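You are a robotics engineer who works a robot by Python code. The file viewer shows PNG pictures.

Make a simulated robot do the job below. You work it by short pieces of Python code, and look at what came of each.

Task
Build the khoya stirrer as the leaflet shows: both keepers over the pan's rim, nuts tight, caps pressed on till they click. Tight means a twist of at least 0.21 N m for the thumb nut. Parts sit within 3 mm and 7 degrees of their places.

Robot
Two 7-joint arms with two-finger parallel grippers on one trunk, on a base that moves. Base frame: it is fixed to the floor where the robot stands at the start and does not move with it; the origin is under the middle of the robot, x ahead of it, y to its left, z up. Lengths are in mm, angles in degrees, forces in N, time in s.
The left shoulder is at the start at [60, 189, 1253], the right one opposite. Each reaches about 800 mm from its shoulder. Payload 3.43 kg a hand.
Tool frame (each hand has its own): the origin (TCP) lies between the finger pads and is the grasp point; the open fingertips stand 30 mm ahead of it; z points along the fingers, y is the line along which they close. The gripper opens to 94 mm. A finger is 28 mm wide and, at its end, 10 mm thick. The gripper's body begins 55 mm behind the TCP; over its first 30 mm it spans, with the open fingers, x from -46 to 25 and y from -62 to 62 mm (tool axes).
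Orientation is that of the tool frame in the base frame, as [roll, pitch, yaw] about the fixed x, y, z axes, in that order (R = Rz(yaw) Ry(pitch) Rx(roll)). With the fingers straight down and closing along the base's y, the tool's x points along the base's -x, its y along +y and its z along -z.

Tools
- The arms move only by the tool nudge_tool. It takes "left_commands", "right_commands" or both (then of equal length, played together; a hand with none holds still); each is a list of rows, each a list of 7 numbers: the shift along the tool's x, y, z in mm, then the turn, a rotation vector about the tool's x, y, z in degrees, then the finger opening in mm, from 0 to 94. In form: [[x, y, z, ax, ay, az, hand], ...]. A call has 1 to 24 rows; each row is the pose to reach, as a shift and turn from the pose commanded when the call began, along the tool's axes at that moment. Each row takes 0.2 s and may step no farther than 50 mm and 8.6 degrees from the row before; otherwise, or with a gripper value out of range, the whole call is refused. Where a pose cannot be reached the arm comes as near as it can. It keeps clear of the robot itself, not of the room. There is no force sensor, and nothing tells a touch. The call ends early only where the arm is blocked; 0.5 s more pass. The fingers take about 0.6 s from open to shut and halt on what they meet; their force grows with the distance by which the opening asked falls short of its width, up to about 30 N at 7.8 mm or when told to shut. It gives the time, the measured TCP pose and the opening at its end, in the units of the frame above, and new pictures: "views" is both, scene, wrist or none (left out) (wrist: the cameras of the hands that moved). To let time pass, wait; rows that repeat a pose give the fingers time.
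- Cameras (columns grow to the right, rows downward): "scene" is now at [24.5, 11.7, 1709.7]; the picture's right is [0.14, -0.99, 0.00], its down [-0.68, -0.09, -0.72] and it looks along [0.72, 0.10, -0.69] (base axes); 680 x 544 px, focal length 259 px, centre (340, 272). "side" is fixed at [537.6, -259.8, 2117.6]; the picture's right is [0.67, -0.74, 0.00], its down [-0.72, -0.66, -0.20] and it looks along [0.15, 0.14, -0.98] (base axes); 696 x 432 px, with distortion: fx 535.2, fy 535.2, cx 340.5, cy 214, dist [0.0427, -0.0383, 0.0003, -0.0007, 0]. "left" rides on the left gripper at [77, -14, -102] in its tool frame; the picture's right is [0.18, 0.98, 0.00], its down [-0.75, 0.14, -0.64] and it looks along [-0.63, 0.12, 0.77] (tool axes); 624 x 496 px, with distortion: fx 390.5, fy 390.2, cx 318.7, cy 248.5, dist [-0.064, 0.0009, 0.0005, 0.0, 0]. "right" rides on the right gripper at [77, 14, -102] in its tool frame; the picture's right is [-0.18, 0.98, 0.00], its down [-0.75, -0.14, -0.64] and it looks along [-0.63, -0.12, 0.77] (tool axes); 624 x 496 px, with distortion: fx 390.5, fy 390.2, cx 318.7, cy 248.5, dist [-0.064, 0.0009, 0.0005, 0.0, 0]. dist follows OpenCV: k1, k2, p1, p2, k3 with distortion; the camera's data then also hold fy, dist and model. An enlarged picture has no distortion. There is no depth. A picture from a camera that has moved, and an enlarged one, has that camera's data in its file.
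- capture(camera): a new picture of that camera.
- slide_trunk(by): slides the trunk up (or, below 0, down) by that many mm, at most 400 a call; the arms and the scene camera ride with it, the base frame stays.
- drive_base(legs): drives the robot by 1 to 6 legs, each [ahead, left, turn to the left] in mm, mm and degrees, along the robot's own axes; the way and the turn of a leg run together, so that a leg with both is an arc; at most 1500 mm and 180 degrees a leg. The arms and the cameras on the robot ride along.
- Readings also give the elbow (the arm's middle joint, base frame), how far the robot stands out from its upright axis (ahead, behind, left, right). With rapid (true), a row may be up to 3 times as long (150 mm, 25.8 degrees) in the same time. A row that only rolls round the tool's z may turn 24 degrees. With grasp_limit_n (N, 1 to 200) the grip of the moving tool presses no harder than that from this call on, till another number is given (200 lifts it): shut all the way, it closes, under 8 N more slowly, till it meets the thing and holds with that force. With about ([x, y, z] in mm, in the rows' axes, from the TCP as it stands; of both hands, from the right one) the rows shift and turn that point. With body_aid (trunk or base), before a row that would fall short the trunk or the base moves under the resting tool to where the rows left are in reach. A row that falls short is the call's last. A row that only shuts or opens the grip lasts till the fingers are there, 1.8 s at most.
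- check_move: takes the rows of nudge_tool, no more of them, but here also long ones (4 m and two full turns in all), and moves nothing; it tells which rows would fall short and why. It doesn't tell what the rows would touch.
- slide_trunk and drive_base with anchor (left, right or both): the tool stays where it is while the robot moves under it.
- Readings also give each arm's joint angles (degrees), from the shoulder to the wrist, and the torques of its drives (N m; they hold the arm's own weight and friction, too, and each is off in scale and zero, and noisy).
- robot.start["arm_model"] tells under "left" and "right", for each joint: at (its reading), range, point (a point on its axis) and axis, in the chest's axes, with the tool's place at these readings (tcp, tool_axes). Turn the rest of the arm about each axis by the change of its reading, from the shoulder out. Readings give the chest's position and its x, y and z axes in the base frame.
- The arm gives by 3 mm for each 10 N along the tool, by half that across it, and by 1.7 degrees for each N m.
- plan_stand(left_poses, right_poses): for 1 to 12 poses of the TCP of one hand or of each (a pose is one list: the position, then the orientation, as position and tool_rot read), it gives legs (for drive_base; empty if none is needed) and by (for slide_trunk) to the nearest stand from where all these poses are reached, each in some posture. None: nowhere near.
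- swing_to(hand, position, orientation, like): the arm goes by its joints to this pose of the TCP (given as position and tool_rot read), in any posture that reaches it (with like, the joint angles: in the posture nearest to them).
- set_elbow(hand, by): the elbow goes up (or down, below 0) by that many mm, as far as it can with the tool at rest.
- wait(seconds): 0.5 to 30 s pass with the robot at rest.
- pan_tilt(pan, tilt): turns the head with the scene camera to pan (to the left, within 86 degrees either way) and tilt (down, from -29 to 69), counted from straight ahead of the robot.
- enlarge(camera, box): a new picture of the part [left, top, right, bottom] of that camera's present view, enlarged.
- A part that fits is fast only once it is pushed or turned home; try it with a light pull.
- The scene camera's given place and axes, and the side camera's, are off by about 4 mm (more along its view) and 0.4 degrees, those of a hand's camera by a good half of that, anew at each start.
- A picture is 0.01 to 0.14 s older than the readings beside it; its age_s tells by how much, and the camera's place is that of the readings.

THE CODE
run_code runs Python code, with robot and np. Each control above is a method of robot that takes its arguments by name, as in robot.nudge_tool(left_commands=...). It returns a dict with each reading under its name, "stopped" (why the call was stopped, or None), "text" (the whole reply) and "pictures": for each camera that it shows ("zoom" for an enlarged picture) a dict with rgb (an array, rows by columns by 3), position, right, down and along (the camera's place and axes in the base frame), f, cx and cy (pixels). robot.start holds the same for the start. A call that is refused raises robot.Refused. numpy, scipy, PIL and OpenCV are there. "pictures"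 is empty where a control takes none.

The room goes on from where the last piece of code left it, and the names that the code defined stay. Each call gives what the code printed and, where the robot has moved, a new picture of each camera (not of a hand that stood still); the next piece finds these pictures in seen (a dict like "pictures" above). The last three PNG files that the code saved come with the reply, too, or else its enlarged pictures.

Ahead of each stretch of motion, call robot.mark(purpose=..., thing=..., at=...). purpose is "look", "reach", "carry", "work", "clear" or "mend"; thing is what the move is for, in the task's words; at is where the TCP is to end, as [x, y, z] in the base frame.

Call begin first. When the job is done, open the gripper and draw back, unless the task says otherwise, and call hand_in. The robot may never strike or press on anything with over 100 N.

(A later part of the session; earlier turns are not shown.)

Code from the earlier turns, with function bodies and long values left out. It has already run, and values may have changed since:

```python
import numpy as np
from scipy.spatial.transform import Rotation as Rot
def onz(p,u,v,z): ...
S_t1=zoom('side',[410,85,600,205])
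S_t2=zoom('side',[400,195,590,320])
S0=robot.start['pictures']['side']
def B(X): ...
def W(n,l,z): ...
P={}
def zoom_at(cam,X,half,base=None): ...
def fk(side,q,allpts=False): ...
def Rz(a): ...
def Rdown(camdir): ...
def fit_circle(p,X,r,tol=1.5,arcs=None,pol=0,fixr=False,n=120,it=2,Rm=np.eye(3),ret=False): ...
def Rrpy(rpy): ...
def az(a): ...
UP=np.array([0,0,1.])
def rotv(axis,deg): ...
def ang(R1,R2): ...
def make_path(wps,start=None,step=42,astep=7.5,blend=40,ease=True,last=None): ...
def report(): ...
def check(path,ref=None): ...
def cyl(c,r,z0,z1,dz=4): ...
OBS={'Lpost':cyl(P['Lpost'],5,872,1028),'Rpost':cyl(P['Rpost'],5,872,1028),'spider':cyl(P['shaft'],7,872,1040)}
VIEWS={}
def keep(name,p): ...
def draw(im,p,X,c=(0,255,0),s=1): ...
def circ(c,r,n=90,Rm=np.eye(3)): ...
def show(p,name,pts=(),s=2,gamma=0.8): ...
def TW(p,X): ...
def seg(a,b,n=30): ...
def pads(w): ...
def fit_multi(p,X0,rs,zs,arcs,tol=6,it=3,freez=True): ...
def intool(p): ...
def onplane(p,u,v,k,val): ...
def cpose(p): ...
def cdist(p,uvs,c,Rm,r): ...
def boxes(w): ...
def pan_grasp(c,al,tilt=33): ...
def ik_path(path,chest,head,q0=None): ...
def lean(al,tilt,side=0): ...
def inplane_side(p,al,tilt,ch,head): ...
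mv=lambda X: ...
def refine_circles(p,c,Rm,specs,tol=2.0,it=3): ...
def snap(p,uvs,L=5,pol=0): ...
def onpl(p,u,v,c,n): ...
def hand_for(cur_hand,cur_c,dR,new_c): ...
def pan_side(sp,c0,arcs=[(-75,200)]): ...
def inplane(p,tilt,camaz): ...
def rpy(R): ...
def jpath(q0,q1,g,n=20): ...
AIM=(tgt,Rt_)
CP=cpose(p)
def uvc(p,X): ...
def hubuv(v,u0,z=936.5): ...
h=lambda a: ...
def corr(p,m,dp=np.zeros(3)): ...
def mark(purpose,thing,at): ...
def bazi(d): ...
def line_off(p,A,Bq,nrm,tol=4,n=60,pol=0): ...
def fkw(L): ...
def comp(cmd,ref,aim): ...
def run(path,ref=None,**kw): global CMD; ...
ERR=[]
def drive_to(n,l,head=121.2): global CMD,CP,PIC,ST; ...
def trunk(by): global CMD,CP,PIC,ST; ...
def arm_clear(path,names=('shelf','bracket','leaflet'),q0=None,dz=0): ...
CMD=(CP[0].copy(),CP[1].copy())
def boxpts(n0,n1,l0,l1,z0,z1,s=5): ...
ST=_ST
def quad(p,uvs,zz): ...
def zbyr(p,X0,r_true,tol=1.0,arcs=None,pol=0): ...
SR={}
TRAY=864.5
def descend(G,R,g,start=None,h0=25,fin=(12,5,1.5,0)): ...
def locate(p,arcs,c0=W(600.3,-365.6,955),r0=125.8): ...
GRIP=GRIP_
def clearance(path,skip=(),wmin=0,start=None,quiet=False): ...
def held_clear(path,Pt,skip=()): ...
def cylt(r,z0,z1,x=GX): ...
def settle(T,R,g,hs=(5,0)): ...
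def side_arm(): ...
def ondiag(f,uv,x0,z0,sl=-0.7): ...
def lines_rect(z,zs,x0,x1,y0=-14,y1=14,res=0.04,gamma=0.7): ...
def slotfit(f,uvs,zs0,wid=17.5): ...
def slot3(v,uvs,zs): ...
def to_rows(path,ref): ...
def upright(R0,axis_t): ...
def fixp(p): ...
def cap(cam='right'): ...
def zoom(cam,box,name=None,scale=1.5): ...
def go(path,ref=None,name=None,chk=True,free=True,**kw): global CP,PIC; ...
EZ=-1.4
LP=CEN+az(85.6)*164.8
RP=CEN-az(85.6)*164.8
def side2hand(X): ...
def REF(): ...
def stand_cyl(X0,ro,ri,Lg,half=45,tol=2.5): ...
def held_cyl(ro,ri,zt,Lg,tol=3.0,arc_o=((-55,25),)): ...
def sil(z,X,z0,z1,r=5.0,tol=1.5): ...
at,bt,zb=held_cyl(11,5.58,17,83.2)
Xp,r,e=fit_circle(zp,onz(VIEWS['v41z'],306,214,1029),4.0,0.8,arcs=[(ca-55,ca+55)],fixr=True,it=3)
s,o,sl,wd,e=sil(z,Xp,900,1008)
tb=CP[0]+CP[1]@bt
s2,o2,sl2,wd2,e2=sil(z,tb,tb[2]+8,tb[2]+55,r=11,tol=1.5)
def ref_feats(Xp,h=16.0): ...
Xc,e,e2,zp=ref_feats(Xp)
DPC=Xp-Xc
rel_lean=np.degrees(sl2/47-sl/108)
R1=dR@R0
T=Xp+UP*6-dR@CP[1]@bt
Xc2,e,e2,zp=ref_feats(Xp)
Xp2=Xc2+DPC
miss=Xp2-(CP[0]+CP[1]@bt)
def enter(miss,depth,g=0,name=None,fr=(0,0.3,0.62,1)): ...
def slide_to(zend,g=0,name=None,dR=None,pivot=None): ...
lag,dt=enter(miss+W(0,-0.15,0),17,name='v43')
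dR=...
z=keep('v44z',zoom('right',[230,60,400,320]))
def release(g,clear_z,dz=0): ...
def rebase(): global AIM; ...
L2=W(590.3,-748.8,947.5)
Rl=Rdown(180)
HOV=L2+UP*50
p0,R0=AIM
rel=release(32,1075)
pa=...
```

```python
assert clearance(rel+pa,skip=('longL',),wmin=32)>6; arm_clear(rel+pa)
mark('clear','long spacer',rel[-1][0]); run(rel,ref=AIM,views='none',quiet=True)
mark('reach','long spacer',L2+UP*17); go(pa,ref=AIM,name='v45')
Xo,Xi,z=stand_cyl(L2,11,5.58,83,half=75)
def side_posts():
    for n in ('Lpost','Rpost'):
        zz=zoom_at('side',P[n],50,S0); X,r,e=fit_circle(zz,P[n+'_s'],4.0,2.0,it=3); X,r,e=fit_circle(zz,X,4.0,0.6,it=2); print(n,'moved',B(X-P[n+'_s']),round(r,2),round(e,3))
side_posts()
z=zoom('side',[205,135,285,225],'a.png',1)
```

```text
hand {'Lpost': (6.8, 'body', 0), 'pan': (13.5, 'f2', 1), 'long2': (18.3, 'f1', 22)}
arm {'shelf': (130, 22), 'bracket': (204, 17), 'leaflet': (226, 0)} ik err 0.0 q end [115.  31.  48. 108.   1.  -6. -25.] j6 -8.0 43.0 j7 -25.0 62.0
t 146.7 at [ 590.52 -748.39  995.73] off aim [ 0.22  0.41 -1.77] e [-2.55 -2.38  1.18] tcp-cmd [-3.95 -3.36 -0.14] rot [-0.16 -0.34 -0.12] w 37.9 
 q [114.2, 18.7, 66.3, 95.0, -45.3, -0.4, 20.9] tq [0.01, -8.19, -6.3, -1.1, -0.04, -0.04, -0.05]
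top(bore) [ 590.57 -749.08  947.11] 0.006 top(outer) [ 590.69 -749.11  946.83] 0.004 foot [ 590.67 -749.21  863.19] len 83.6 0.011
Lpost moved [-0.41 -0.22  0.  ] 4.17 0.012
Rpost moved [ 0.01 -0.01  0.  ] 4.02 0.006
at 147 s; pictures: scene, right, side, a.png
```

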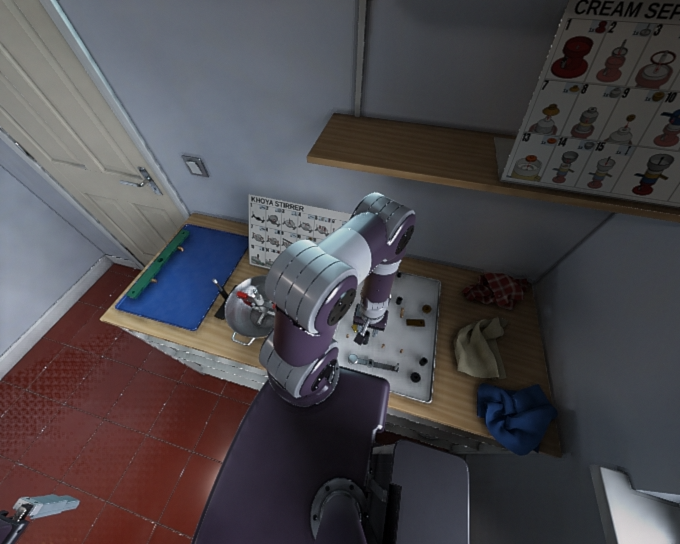

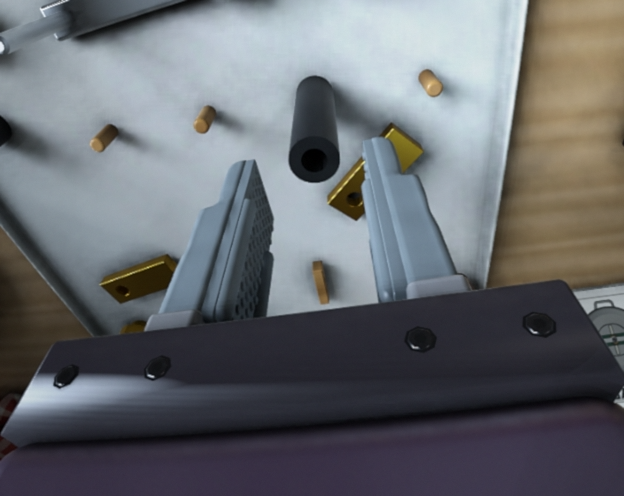

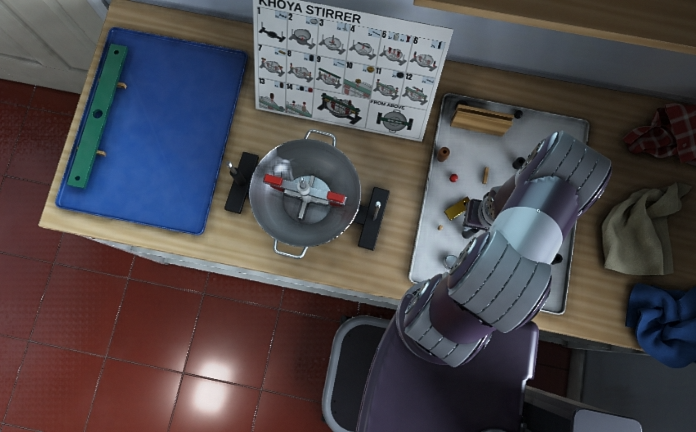

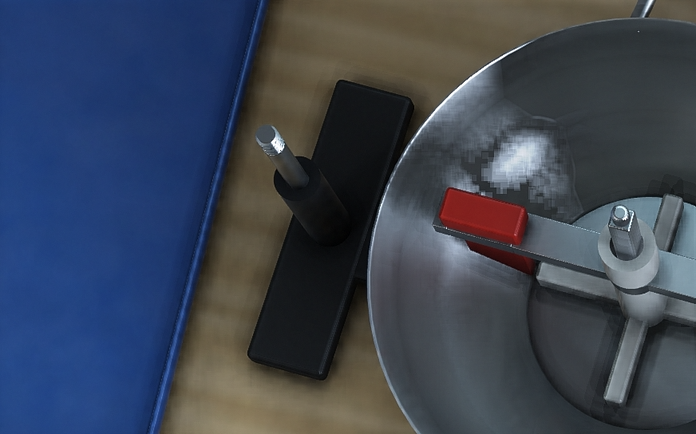

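```python
def skew():
    q=np.array(ST['right_joint angles']); p,R,pts=fk('right',q,True); Rc=Rz(ST['robot x, y, heading'][2])
    q0=q.copy(); q0[4]=0; q0[5]=np.degrees(np.arcsin(np.sin(np.radians(q[5]))*np.cos(np.radians(q[4])))); z0=fk('right',q0)[1][:,2]
    v=np.cross(R[:,2],z0); return Rc@v   # small turn that brings the tool into the arm's plane
v=skew(); print('skew deg',np.degrees(B(v)))
VB=Rot.from_rotvec(v*0.85).as_matrix()
L2=(Xo+Xi)/2; del OBS['long2']
Rg=VB@Rdown(180); G=L2+UP*17
pick=descend(G,Rg,34,h0=14,fin=(5,1.5,0))
T=RP+UP*(100+30)
carry=[(G,Rg,0),(G+UP*6,Rg,0)]; carry+=make_path([(G+UP*110,Rg,0),(W(588,-660,1150),Rg,0),(T+W(0,-25,14),Rg,0),(T+UP*8,Rg,0)],start=carry[-1],blend=25)+settle(T,Rg,0,(2.5,0))
assert clearance(pick+carry,wmin=22)>10 and held_clear(carry,cylt(11,17,100,0))>15; arm_clear(pick+carry)
t=robot.check_move(right_commands=to_rows(pick+carry,REF()))['text']; print(t); assert 'every' in t
mark('reach','long spacer',G); run(pick,ref=REF(),views='none',quiet=True); print(ST['right_joint angles'])
mark('carry','long spacer',np.r_[RP[:2],976]); go(carry,ref=AIM,name='v46')
at,bt,zb=held_cyl(11,5.58,17,83.3)
zp=keep('v46p',zoom('right',[285,55,349,106])); show(zp,'a.png',[circ(RP,4,60),circ(CP[0]+CP[1]@bt,11,120)],gamma=0.6,s=1);
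```

```text
skew deg [-0.26  0.11 -0.  ]
hand {}
held {}
arm {'shelf': (135, 7), 'bracket': (200, 12), 'leaflet': (281, 4)} ik err 0.0 q end [ 62.   7.  27. 128.  -1.  18.  29.] j6 -4.0 19.0 j7 -34.0 29.0
every row is in reach
[113.8, 22.0, 73.7, 84.4, -44.8, 0.1, 20.8]
t 151.7 at [ 584.64 -526.85 1158.74] off aim [-2.11  2.37 -0.26] e [-4.66 -0.01  0.65] tcp-cmd [-5.48 -1.17  0.09] rot [-0.14 -0.35  0.11] w 21.1 
 q [61.3, 12.0, 17.4, 134.4, -0.8, 16.0, 29.3] tq [-0.23, -7.51, -6.36, -2.98, -0.13, 0.03, -0.02]
top [ 0.59 -0.13 15.76] 0.007 bottom [ 0.46 -0.43 99.06] 0.007 lean [-0.09 -0.2 ]
at 152 s; pictures: scene, right, side, a.png
```

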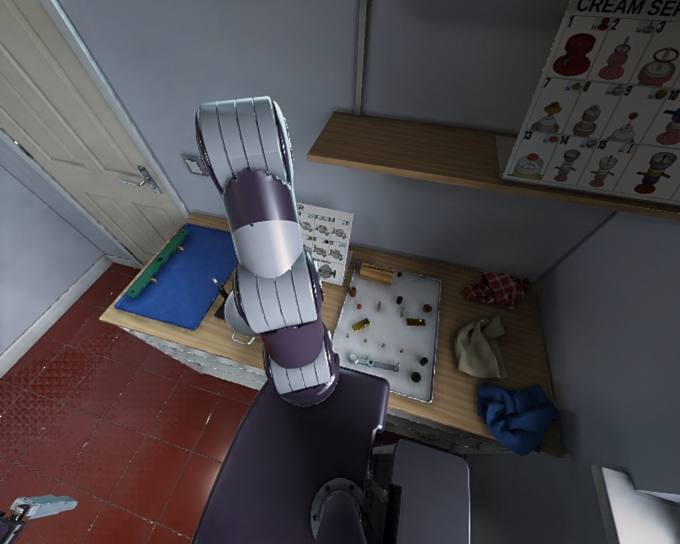

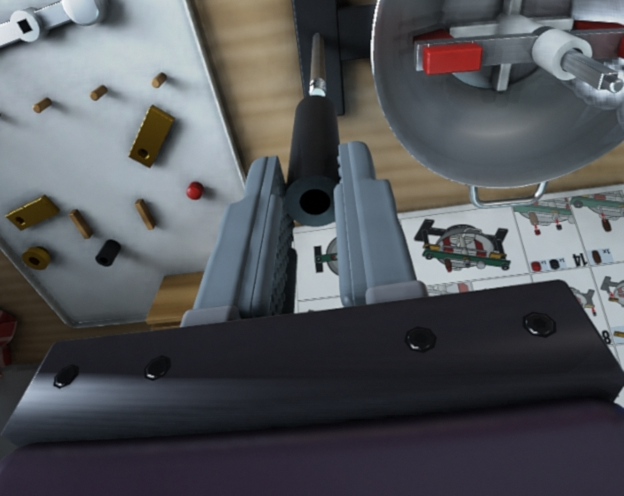

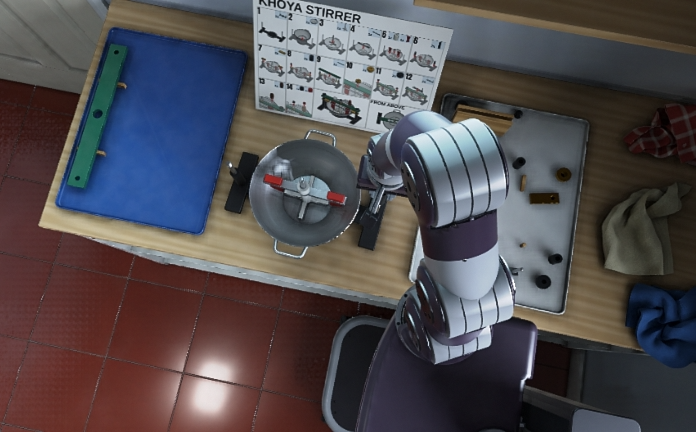

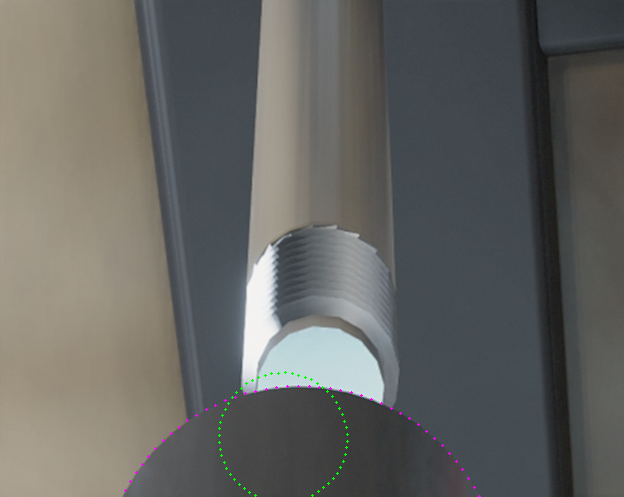

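```python
def adopt(k=0.6):
    global CMD,EZ
    dv=Rot.from_matrix(CMD[1].T@CP[1]).as_rotvec()*k; CMD=(CMD[0],CMD[1]@Rot.from_rotvec(dv).as_matrix())
EZ=0.5; adopt(0.8)
def post_top(zp,u,v,zt=1029):
    ca=bazi(CP[1][:,0]); Xp,r,e=fit_circle(zp,onz(zp,u,v,zt),4.0,0.7,arcs=[(ca-70,ca+70)],fixr=True,it=3); print('post top',B(Xp),round(e,3)); return Xp
Xp=post_top(zp,320,390); Xc,e,e2,zq=ref_feats(Xp); print('collar',B(Xc),e,e2); DPC=Xp-Xc
ax=(bt-at); R1=upright(CMD[1],ax*[0.5,0.7,1]); print('turn',np.degrees(Rot.from_matrix(CMD[1].T@R1).as_rotvec()))
dR=R1@CMD[1].T; T=Xp+UP*6-dR@CP[1]@bt
go([(T+UP*14,R1,0),(T+UP*6,R1,0),(T+UP*1.5,R1,0),(T,R1,0)],ref=REF(),name='v47',chk=False)
Xc2,e,e2,zp=ref_feats(Xp); Xp2=Xc2+DPC; miss=Xp2-(CP[0]+CP[1]@bt); print('miss',B(miss),e,e2); show(zp,'a.png',[circ(Xc2,5,40),circ(CP[0]+CP[1]@bt,11,120)],gamma=0.6,s=1);
```

```text
post top [ 584.49 -526.41 1029.  ] 0.026
collar [ 584.36 -526.39 1013.  ] 0.06601864045642714 0.10023834268280299
turn [-0.25  0.23  0.  ]
t 153.4 at [ 585.34 -528.85 1134.65] off aim [ 0.44 -2.56  0.59] e [-4.22 -2.57 -0.07] tcp-cmd [-6.04 -2.6  -0.24] rot [-0.14  0.08 -0.1 ] w 21.1 
 q [61.9, 16.0, 20.4, 132.9, 1.2, 10.7, 26.7] tq [0.18, -7.67, -6.23, -2.39, -0.07, 0.0, -0.03]
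miss [-0.33  1.27 -6.59] 0.0583066601000688 0.05126926305655258
at 153 s; pictures: scene, right, side, a.png
```

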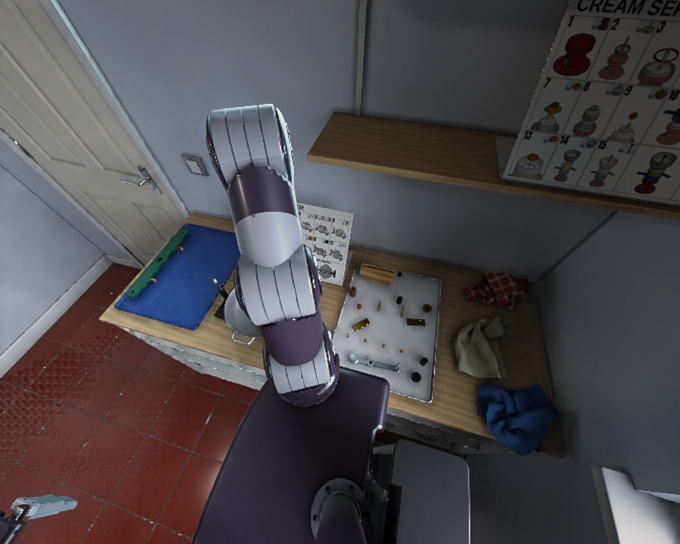

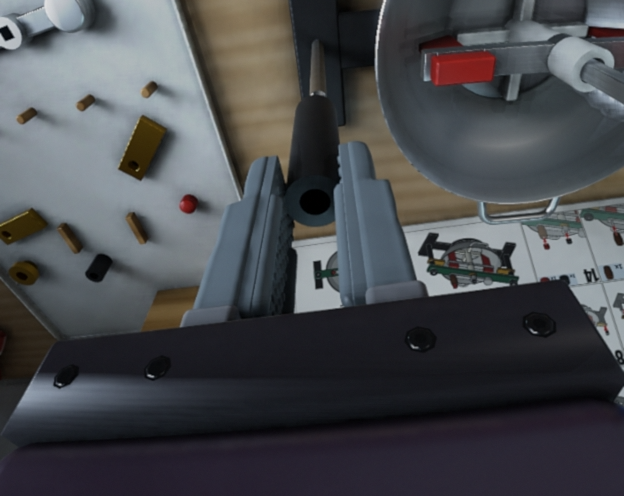

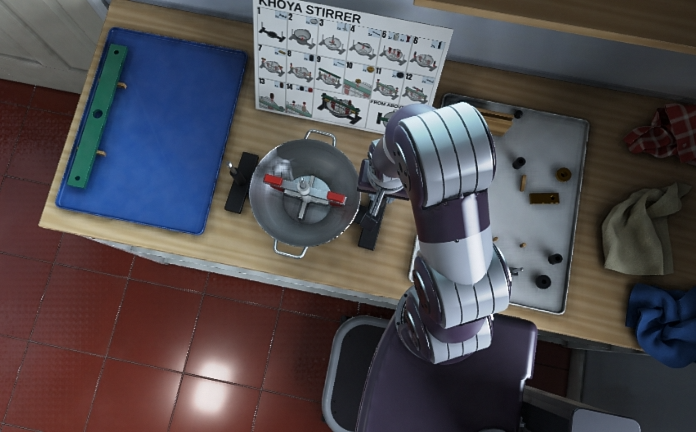

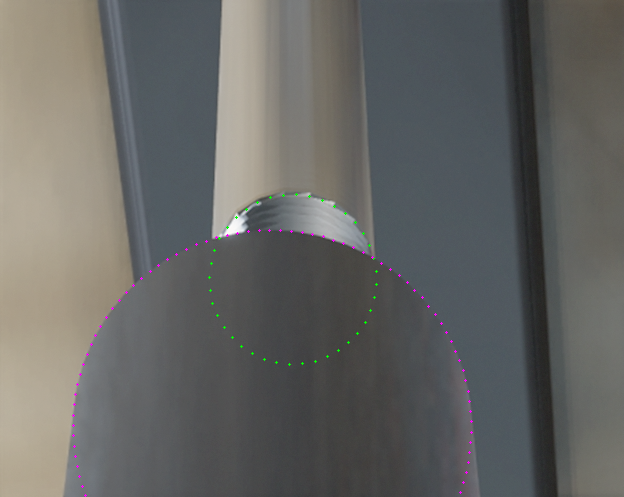

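```python
lag,dt=enter(miss,17,name='v48')
if lag<3 and dt[0]<1.5:
    v=skew(); print('skew',np.degrees(B(v)))
    slide_to(978.5,name='v49',dR=Rot.from_rotvec(v*0.8).as_matrix(),pivot=np.array([0,0,60.]))
z=keep('v49z',zoom('right',[230,60,400,320])); show(z,'a.png',gamma=0.6,s=1);
```

```text
t 154.6 at [ 584.82 -526.34 1117.14] off aim [-0.19  1.23 -0.51] e [-4.42 -1.34 -1.09] tcp-cmd [-4.12 -2.61 -1.84] rot [-0.11  0.1  -0.2 ] w 21.1 
 q [61.6, 19.0, 22.3, 131.4, 1.7, 7.2, 26.6] tq [-0.1, -8.4, -6.21, -1.61, 0.05, -0.04, -0.08]
lag -1.6 dtq [-0.73  0.02  0.78]
skew [-0.19 -0.1  -0.  ]
t 156.9 at [ 584.78 -526.98  978.65] off aim [-0.14  0.44 -0.35] e [-4.36 -2.13 -0.78] tcp-cmd [-5.67 -2.37 -0.19] rot [-0.04  0.25  0.01] w 21.1 
 q [61.3, 40.9, 38.9, 110.7, -0.2, -10.4, 28.8] tq [0.06, -9.97, -5.8, 0.88, -0.17, 0.04, -0.02]
lag 0.2
at 157 s; pictures: scene, right, side, a.png
```

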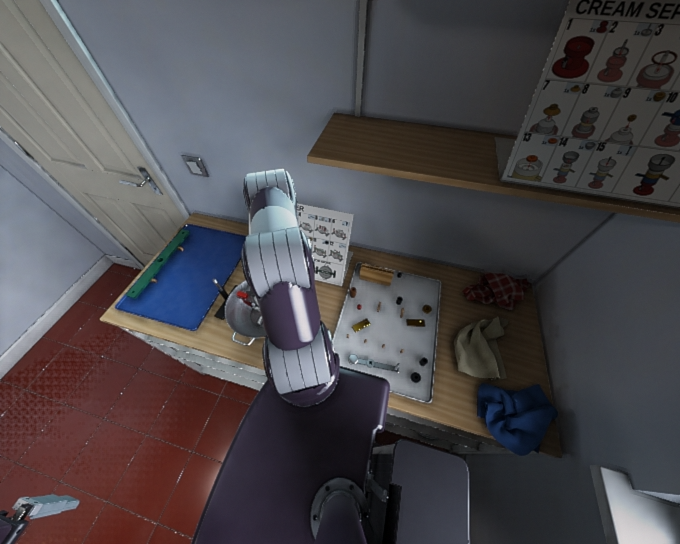

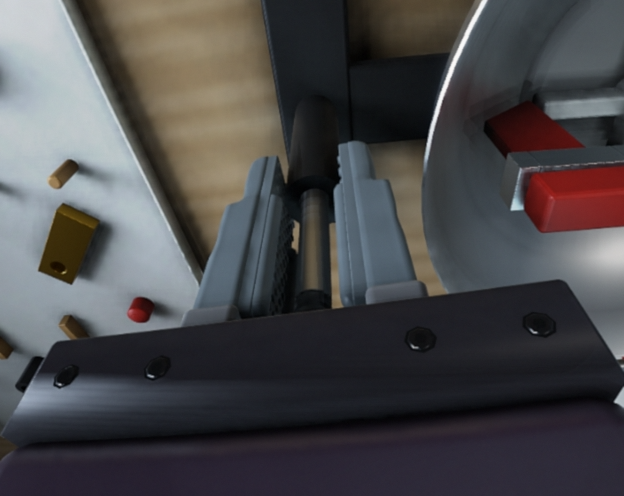

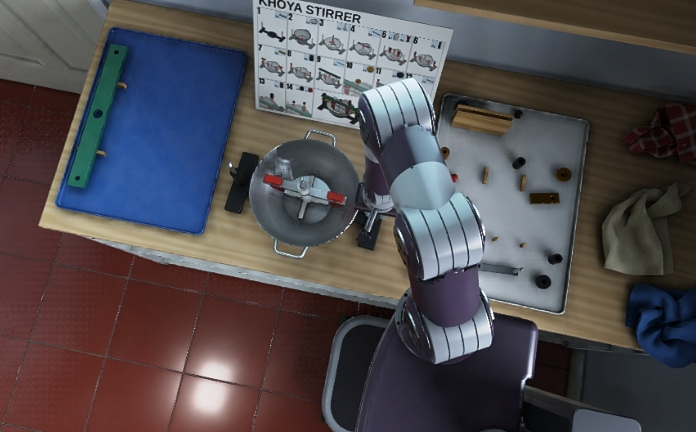

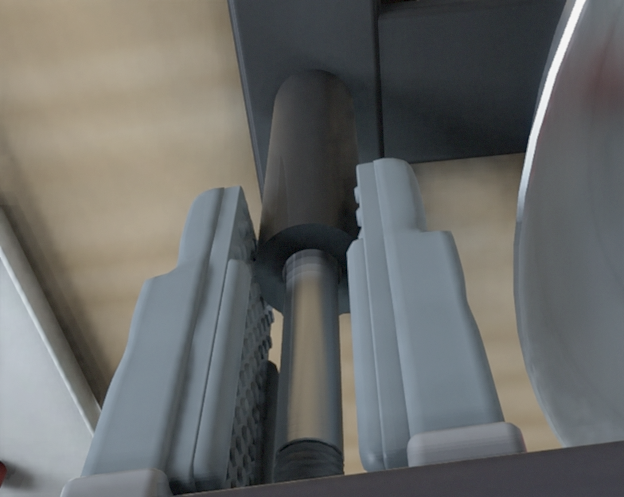

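```python
OBS['longR']=cyl(RP,11,872,955)
def keeper_from(p,uvs,zz):
    Q=np.array([onz(p,u/2,v/2,zz) for u,v in uvs]); d=(Q[0]+Q[1]-Q[2]-Q[3])/2; print('sides',np.linalg.norm(Q-np.roll(Q,1,0),axis=1),'hole end towards',bazi(d)%360); return bazi(d)%360,Q
a1,Q1=keeper_from(S_t2,[(510,8),(552,67),(390,173),(346,115)],878); print(np.linalg.norm((Q1[0]+Q1[1])/2-SR['keep1']))
a2,Q2=keeper_from(S_t1,[(1084,777),(1091,853),(884,858),(878,782)],878)
K1=side2hand(SR['keep1']); K2=side2hand(SR['keep2']); print(B(K1),B(K2))
for k,(n0,l0) in {'peg1':(592,-684),'peg2':(590,-749),'peg3':(590,-818),'peg4':(590,-884)}.items(): OBS[k]=cyl(W(n0,l0,0),5,866,890)
for k,uv in {'blk1':(563,650),'blk2':(830,707)}.items():
    b=B(side2hand(onz(S_t1,uv[0]/2,uv[1]/2,880))); OBS[k]=boxpts(b[0]-21,b[0]+21,b[1]-5,b[1]+5,866,877); print(k,b)
rebase(); p0,R0=AIM; VB=rotv(np.cross(-UP,R0[:,2]),np.degrees(np.arccos(-R0[2,2]))); print('tilt bias',np.degrees(B(Rot.from_matrix(VB).as_rotvec())))
Rk=VB@Rdown(a1); G=K1-az(a1)*18; G[2]=TRAY+31.5; HOV=G+UP*45
rel=release(32,1072)
pa=make_path([(np.r_[p0[:2],1075],VB@Rdown(183),34),(W(625,-630,1062),VB@Rdown(235),38),(HOV+UP*50,VB@Rdown(295),42),(HOV+UP*9,Rk,42)],start=rel[-1],blend=16,astep=8.4)+settle(HOV,Rk,42,(3,0))
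print(len(pa)); assert clearance(rel+pa,skip=('longR',),wmin=32)>3.5; clearance(pa,skip=('longR',),start=rel[-1]); arm_clear(rel+pa)
mark('clear','long spacer',rel[-1][0]); run(rel,ref=AIM,views='none',quiet=True)
mark('reach','keeper',G); go(pa,ref=AIM,name='v50')
z=keep('v50z',zoom('right',[230,40,410,220])); show(z,'a.png',[circ(K1,5.6,40)],gamma=0.7);
```

```text
sides [68.7  24.62 67.7  24.58] hole end towards 314.1418995101058
14.085176583307291
sides [67.89 25.64 67.94 25.62] hole end towards 282.56802596323774
[ 661.75 -735.74  874.  ] [ 715.94 -937.81  874.  ]
blk1 [ 740.28 -773.01  876.  ]
blk2 [ 737.95 -862.95  876.  ]
tilt bias [-0.01 -0.04  0.  ]
20
hand {'Rpost': (4.6, 'body', 0), 'pan': (6.0, 'f1', 0), 'arm': (29.0, 'f1b', 0)}
hand {'Rpost': (9.4, 'f2', 0)}
arm {'shelf': (79, 18), 'bracket': (141, 14), 'leaflet': (213, 23)} ik err 0.0 q end [ 105.   59.   20.  109.    0.   -8. -150.] j6 -11.0 -1.0 j7 -150.0 28.0
t 163.5 at [ 648.66 -723.62  941.34] off aim [-0.55 -0.79  0.34] e [-4.91 -2.92 -0.09] tcp-cmd [-4.57 -2.75 -1.04] rot [-0.17 -0.17  0.15] w 41.7 
 q [104.7, 58.0, 23.1, 106.5, -0.2, -7.5, -148.7] tq [-0.17, -11.44, -5.89, -0.35, -0.01, -0.05, -0.05]
at 164 s; pictures: scene, right, side, a.png
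```

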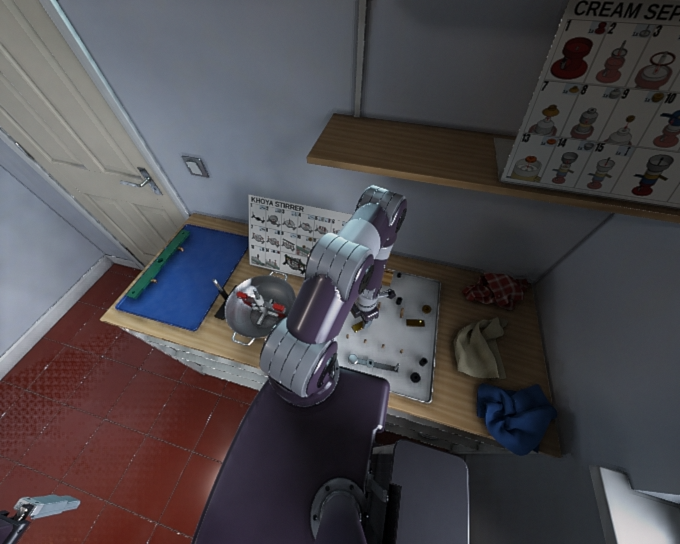

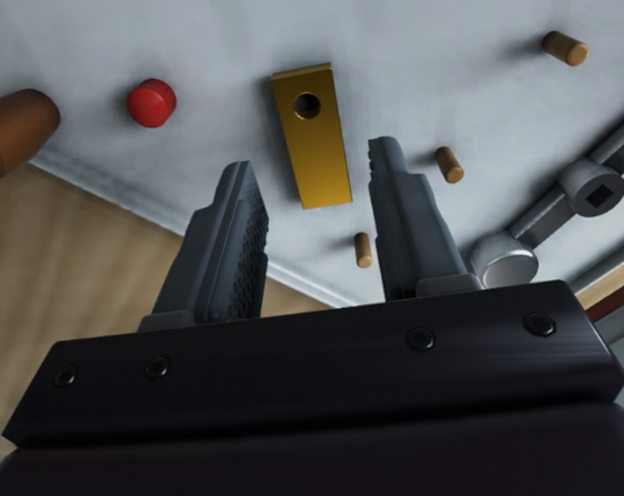

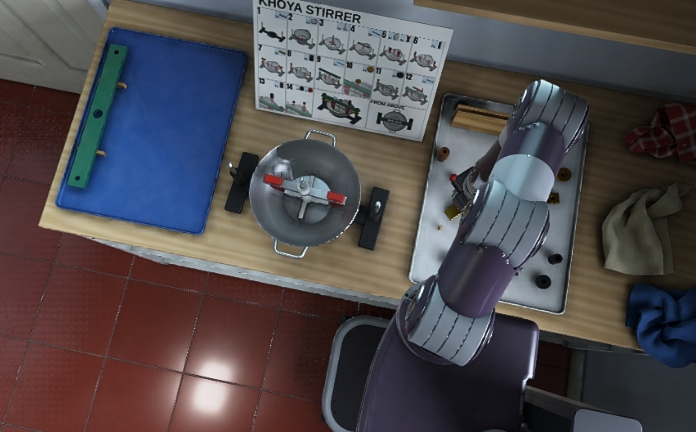

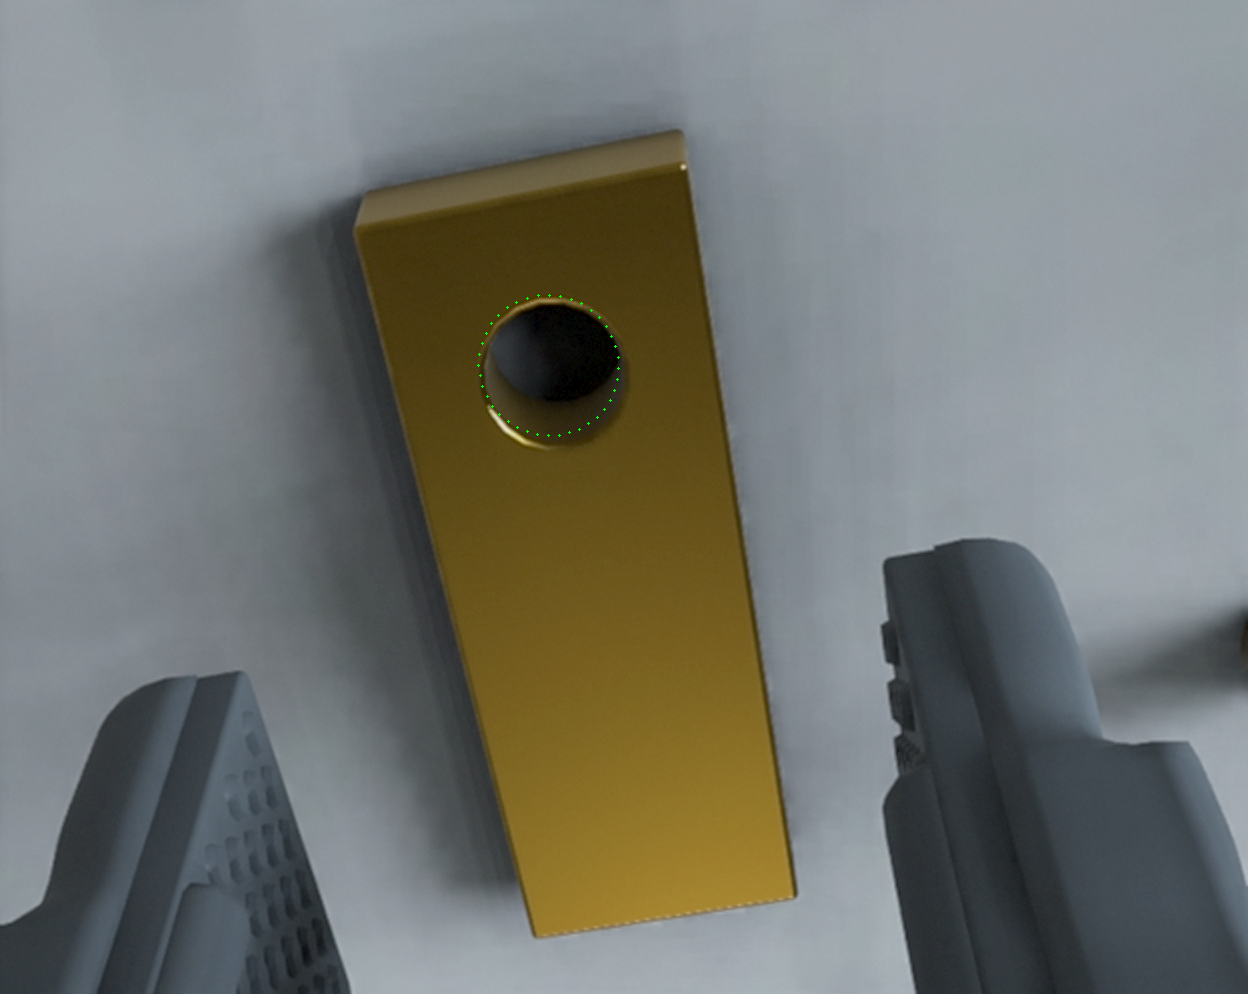

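```python
import inspect
print(list(OBS.keys())); print(B(CP[0]),bazi(CP[1][:,0]),GRIP,EZ, B(K1),B(K2),a1,a2, B(G))
show(VIEWS['v50z'],'a.png',[K1[None]],2)
```

```text
['Lpost', 'Rpost', 'leaflet', 'shelf', 'pan', 'shaft', 'bracket', 'rack', 'grip', 'short1', 'short2', 'bush', 'capK', 'capR', 'nut1', 'nut2', 'arm', 'whiteon', 'blade1', 'blade2', 'longL', 'longR', 'peg1', 'peg2', 'peg3', 'peg4', 'blk1', 'blk2']
[ 648.66 -723.62  941.34] -46.00923313035359 42 0.5 [ 661.75 -735.74  874.  ] [ 715.94 -937.81  874.  ] 314.1418995101058 282.56802596323774 [ 649.21 -722.83  896.  ]
at 164 s; pictures: a.png
```

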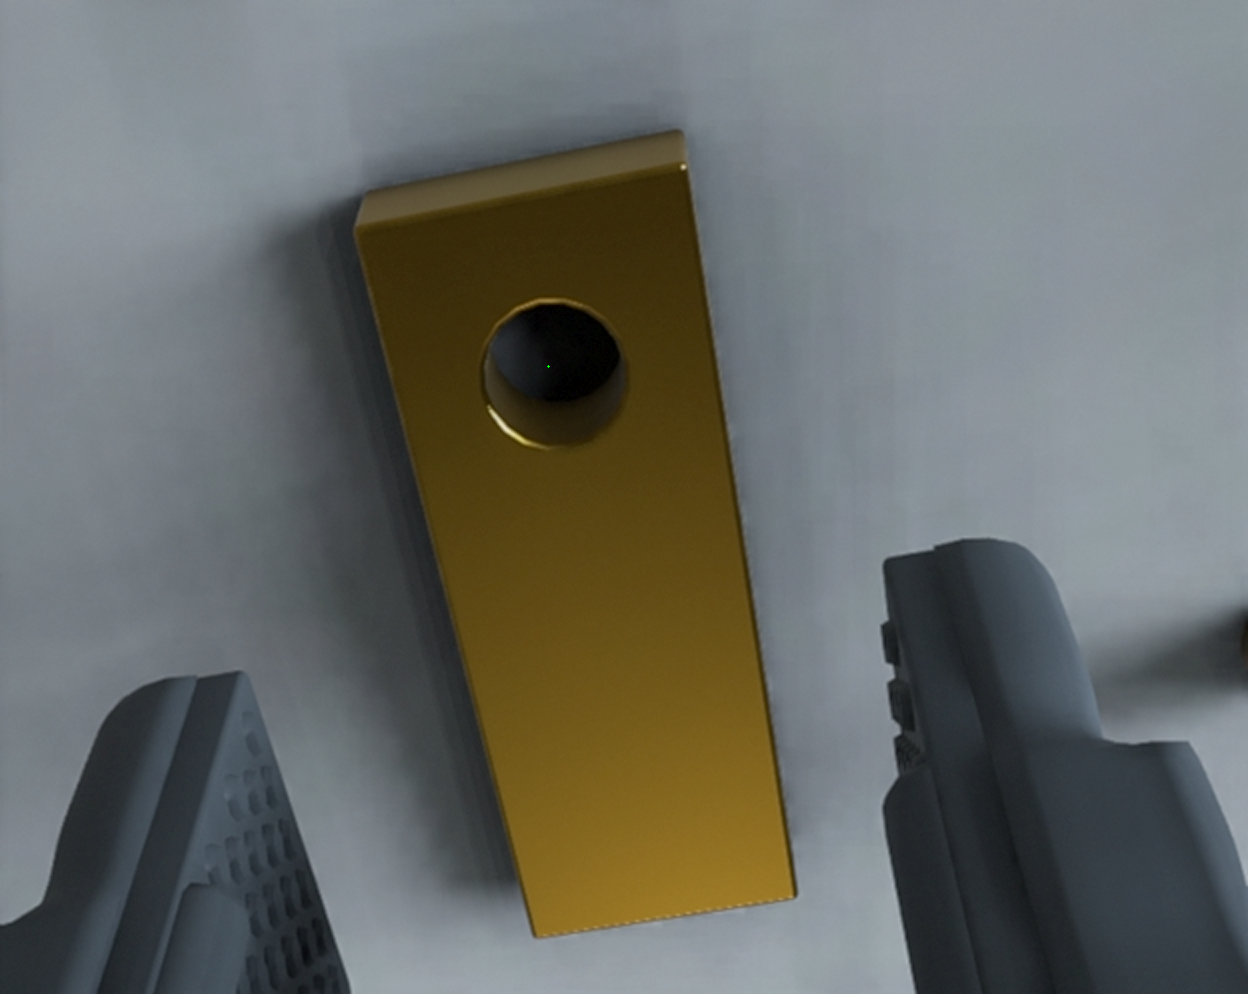

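```python
print(list(VIEWS.keys()))
s=cap('side'); show(s,'a.png',[],2)
sc=cap('scene'); show(sc,'b.png',[],2)
import os; print([f for f in os.listdir('.') if f.endswith('.png')][:100])
```

```text
['v0', 'v0z', 'v1', 'v1f', 'v1s', 'v1r', 'v2', 'v3', 'v4', 'v5', 'v6', 'v6s', 'v7', 'v8', 'v9', 'v9s', 'v9p', 'v10', 'v10s', 'v11', 'v12', 'v12z', 'v13', 'v13z', 'v14', 'v14z', 'v15', 'v15z', 'w28', 'v16', 'w30', 'v17', 'v17z', 'v17s', 'v18', 'v18z', 'v19', 'v19z', 'v20', 'v20z', 'v21', 'v21z', 'v22', 'v22z', 'v23', 'v23z', 'v24', 'v24z', 'v24y', 'v24q', 'v25', 'v25q', 'w52', 'v26', 'v26z', 'v27', 'v27z', 'v27r', 'v28', 'v28z', 'v28b', 'v29', 'v29z', 'v30', 'v30z', 'v31', 'v31z', 'v32', 'v33', 'v33z', 'v34', 'v34z', 'v35', 'v35z', 'v35h', 'v36', 'v36z', 'v37', 'v37z', 'v38', 'v39', 'v39z', 'w82', 'w83', 'v40', 'v40z', 'v41', 'v41z', 'v41p', 'v42', 'v43', 'v44', 'v44z', 'v45', 'v46', 'v46p', 'v47', 'v48', 'v49', 'v49z', 'v50', 'v50z']
['a.png', 'c.png', 'b.png']
at 164 s; pictures: a.png, b.png
```

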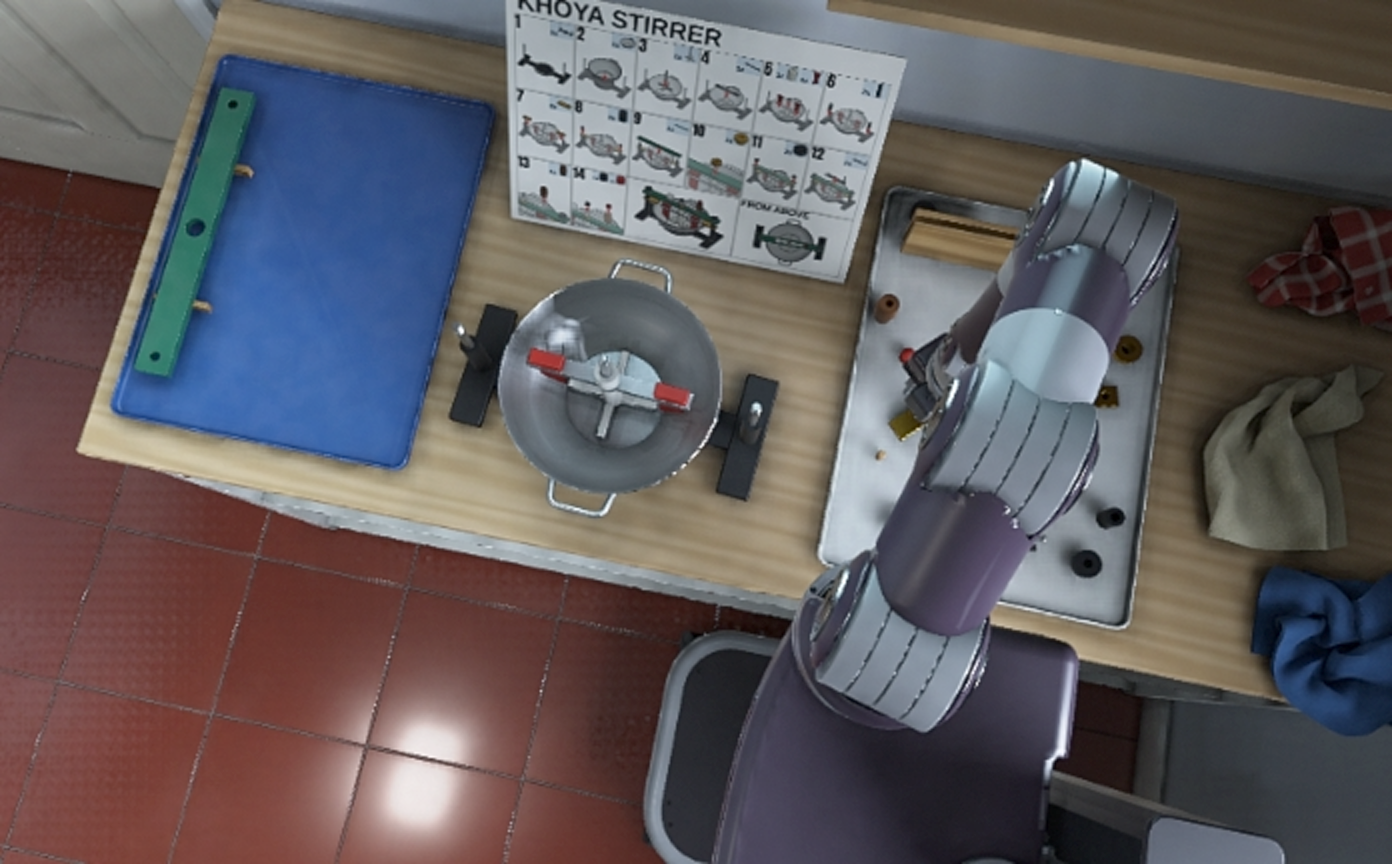

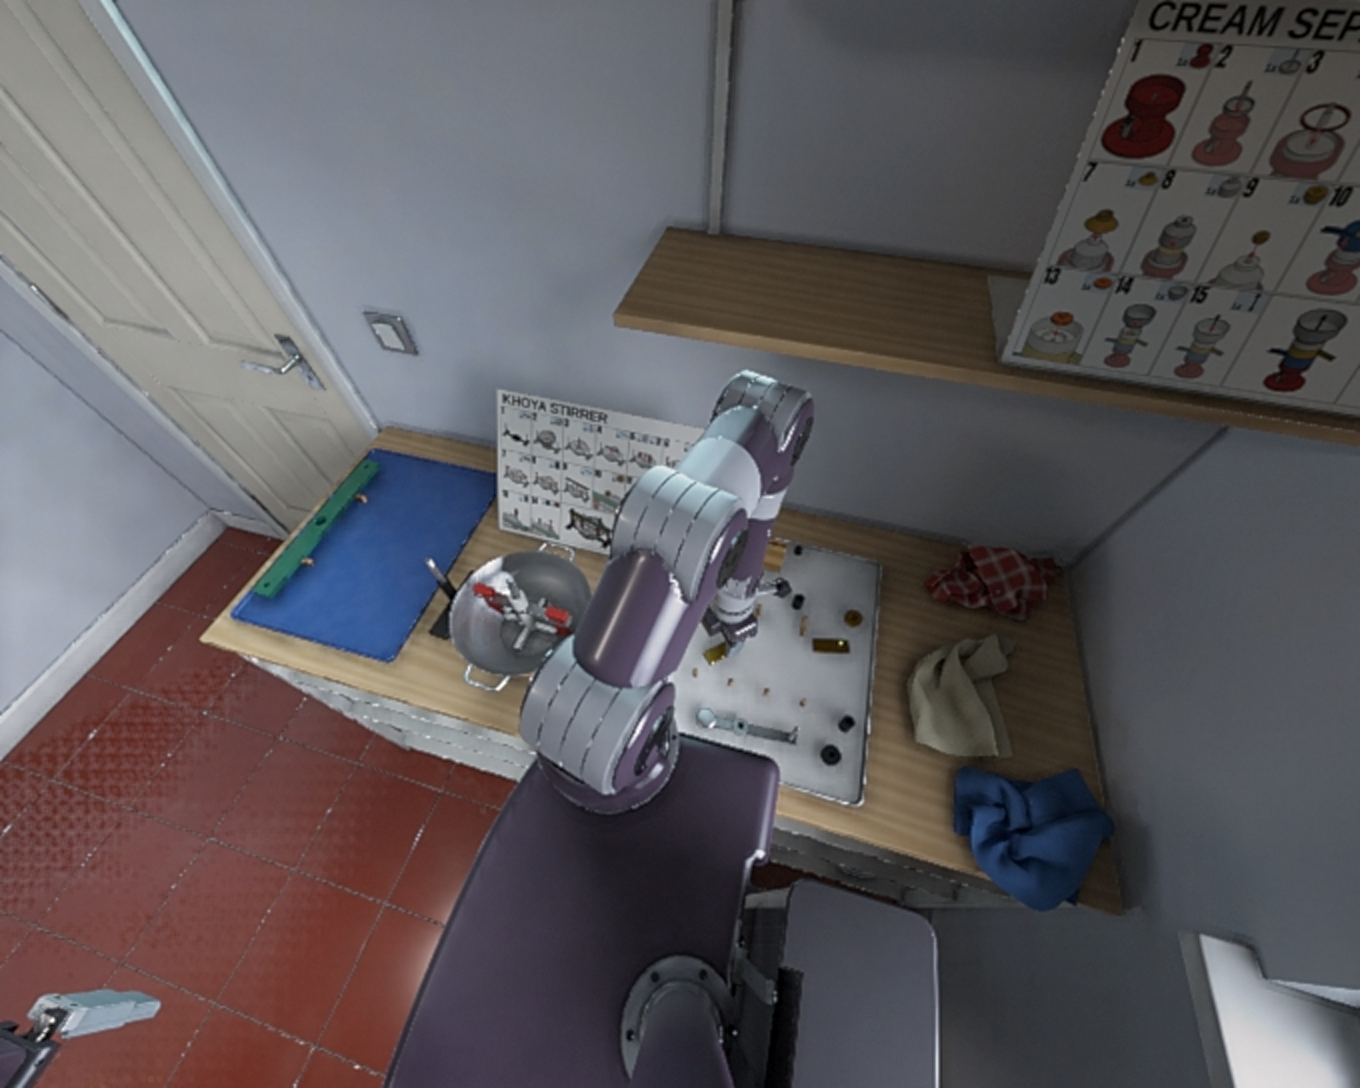

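```python
z1=zoom('side',[250,45,345,104],'a.png',2)
z2=zoom('side',[335,55,445,123],'b.png',2)
z3=zoom('side',[305,85,425,145],'c.png',2)
```

```text
at 164 s; pictures: a.png, b.png, c.png
```

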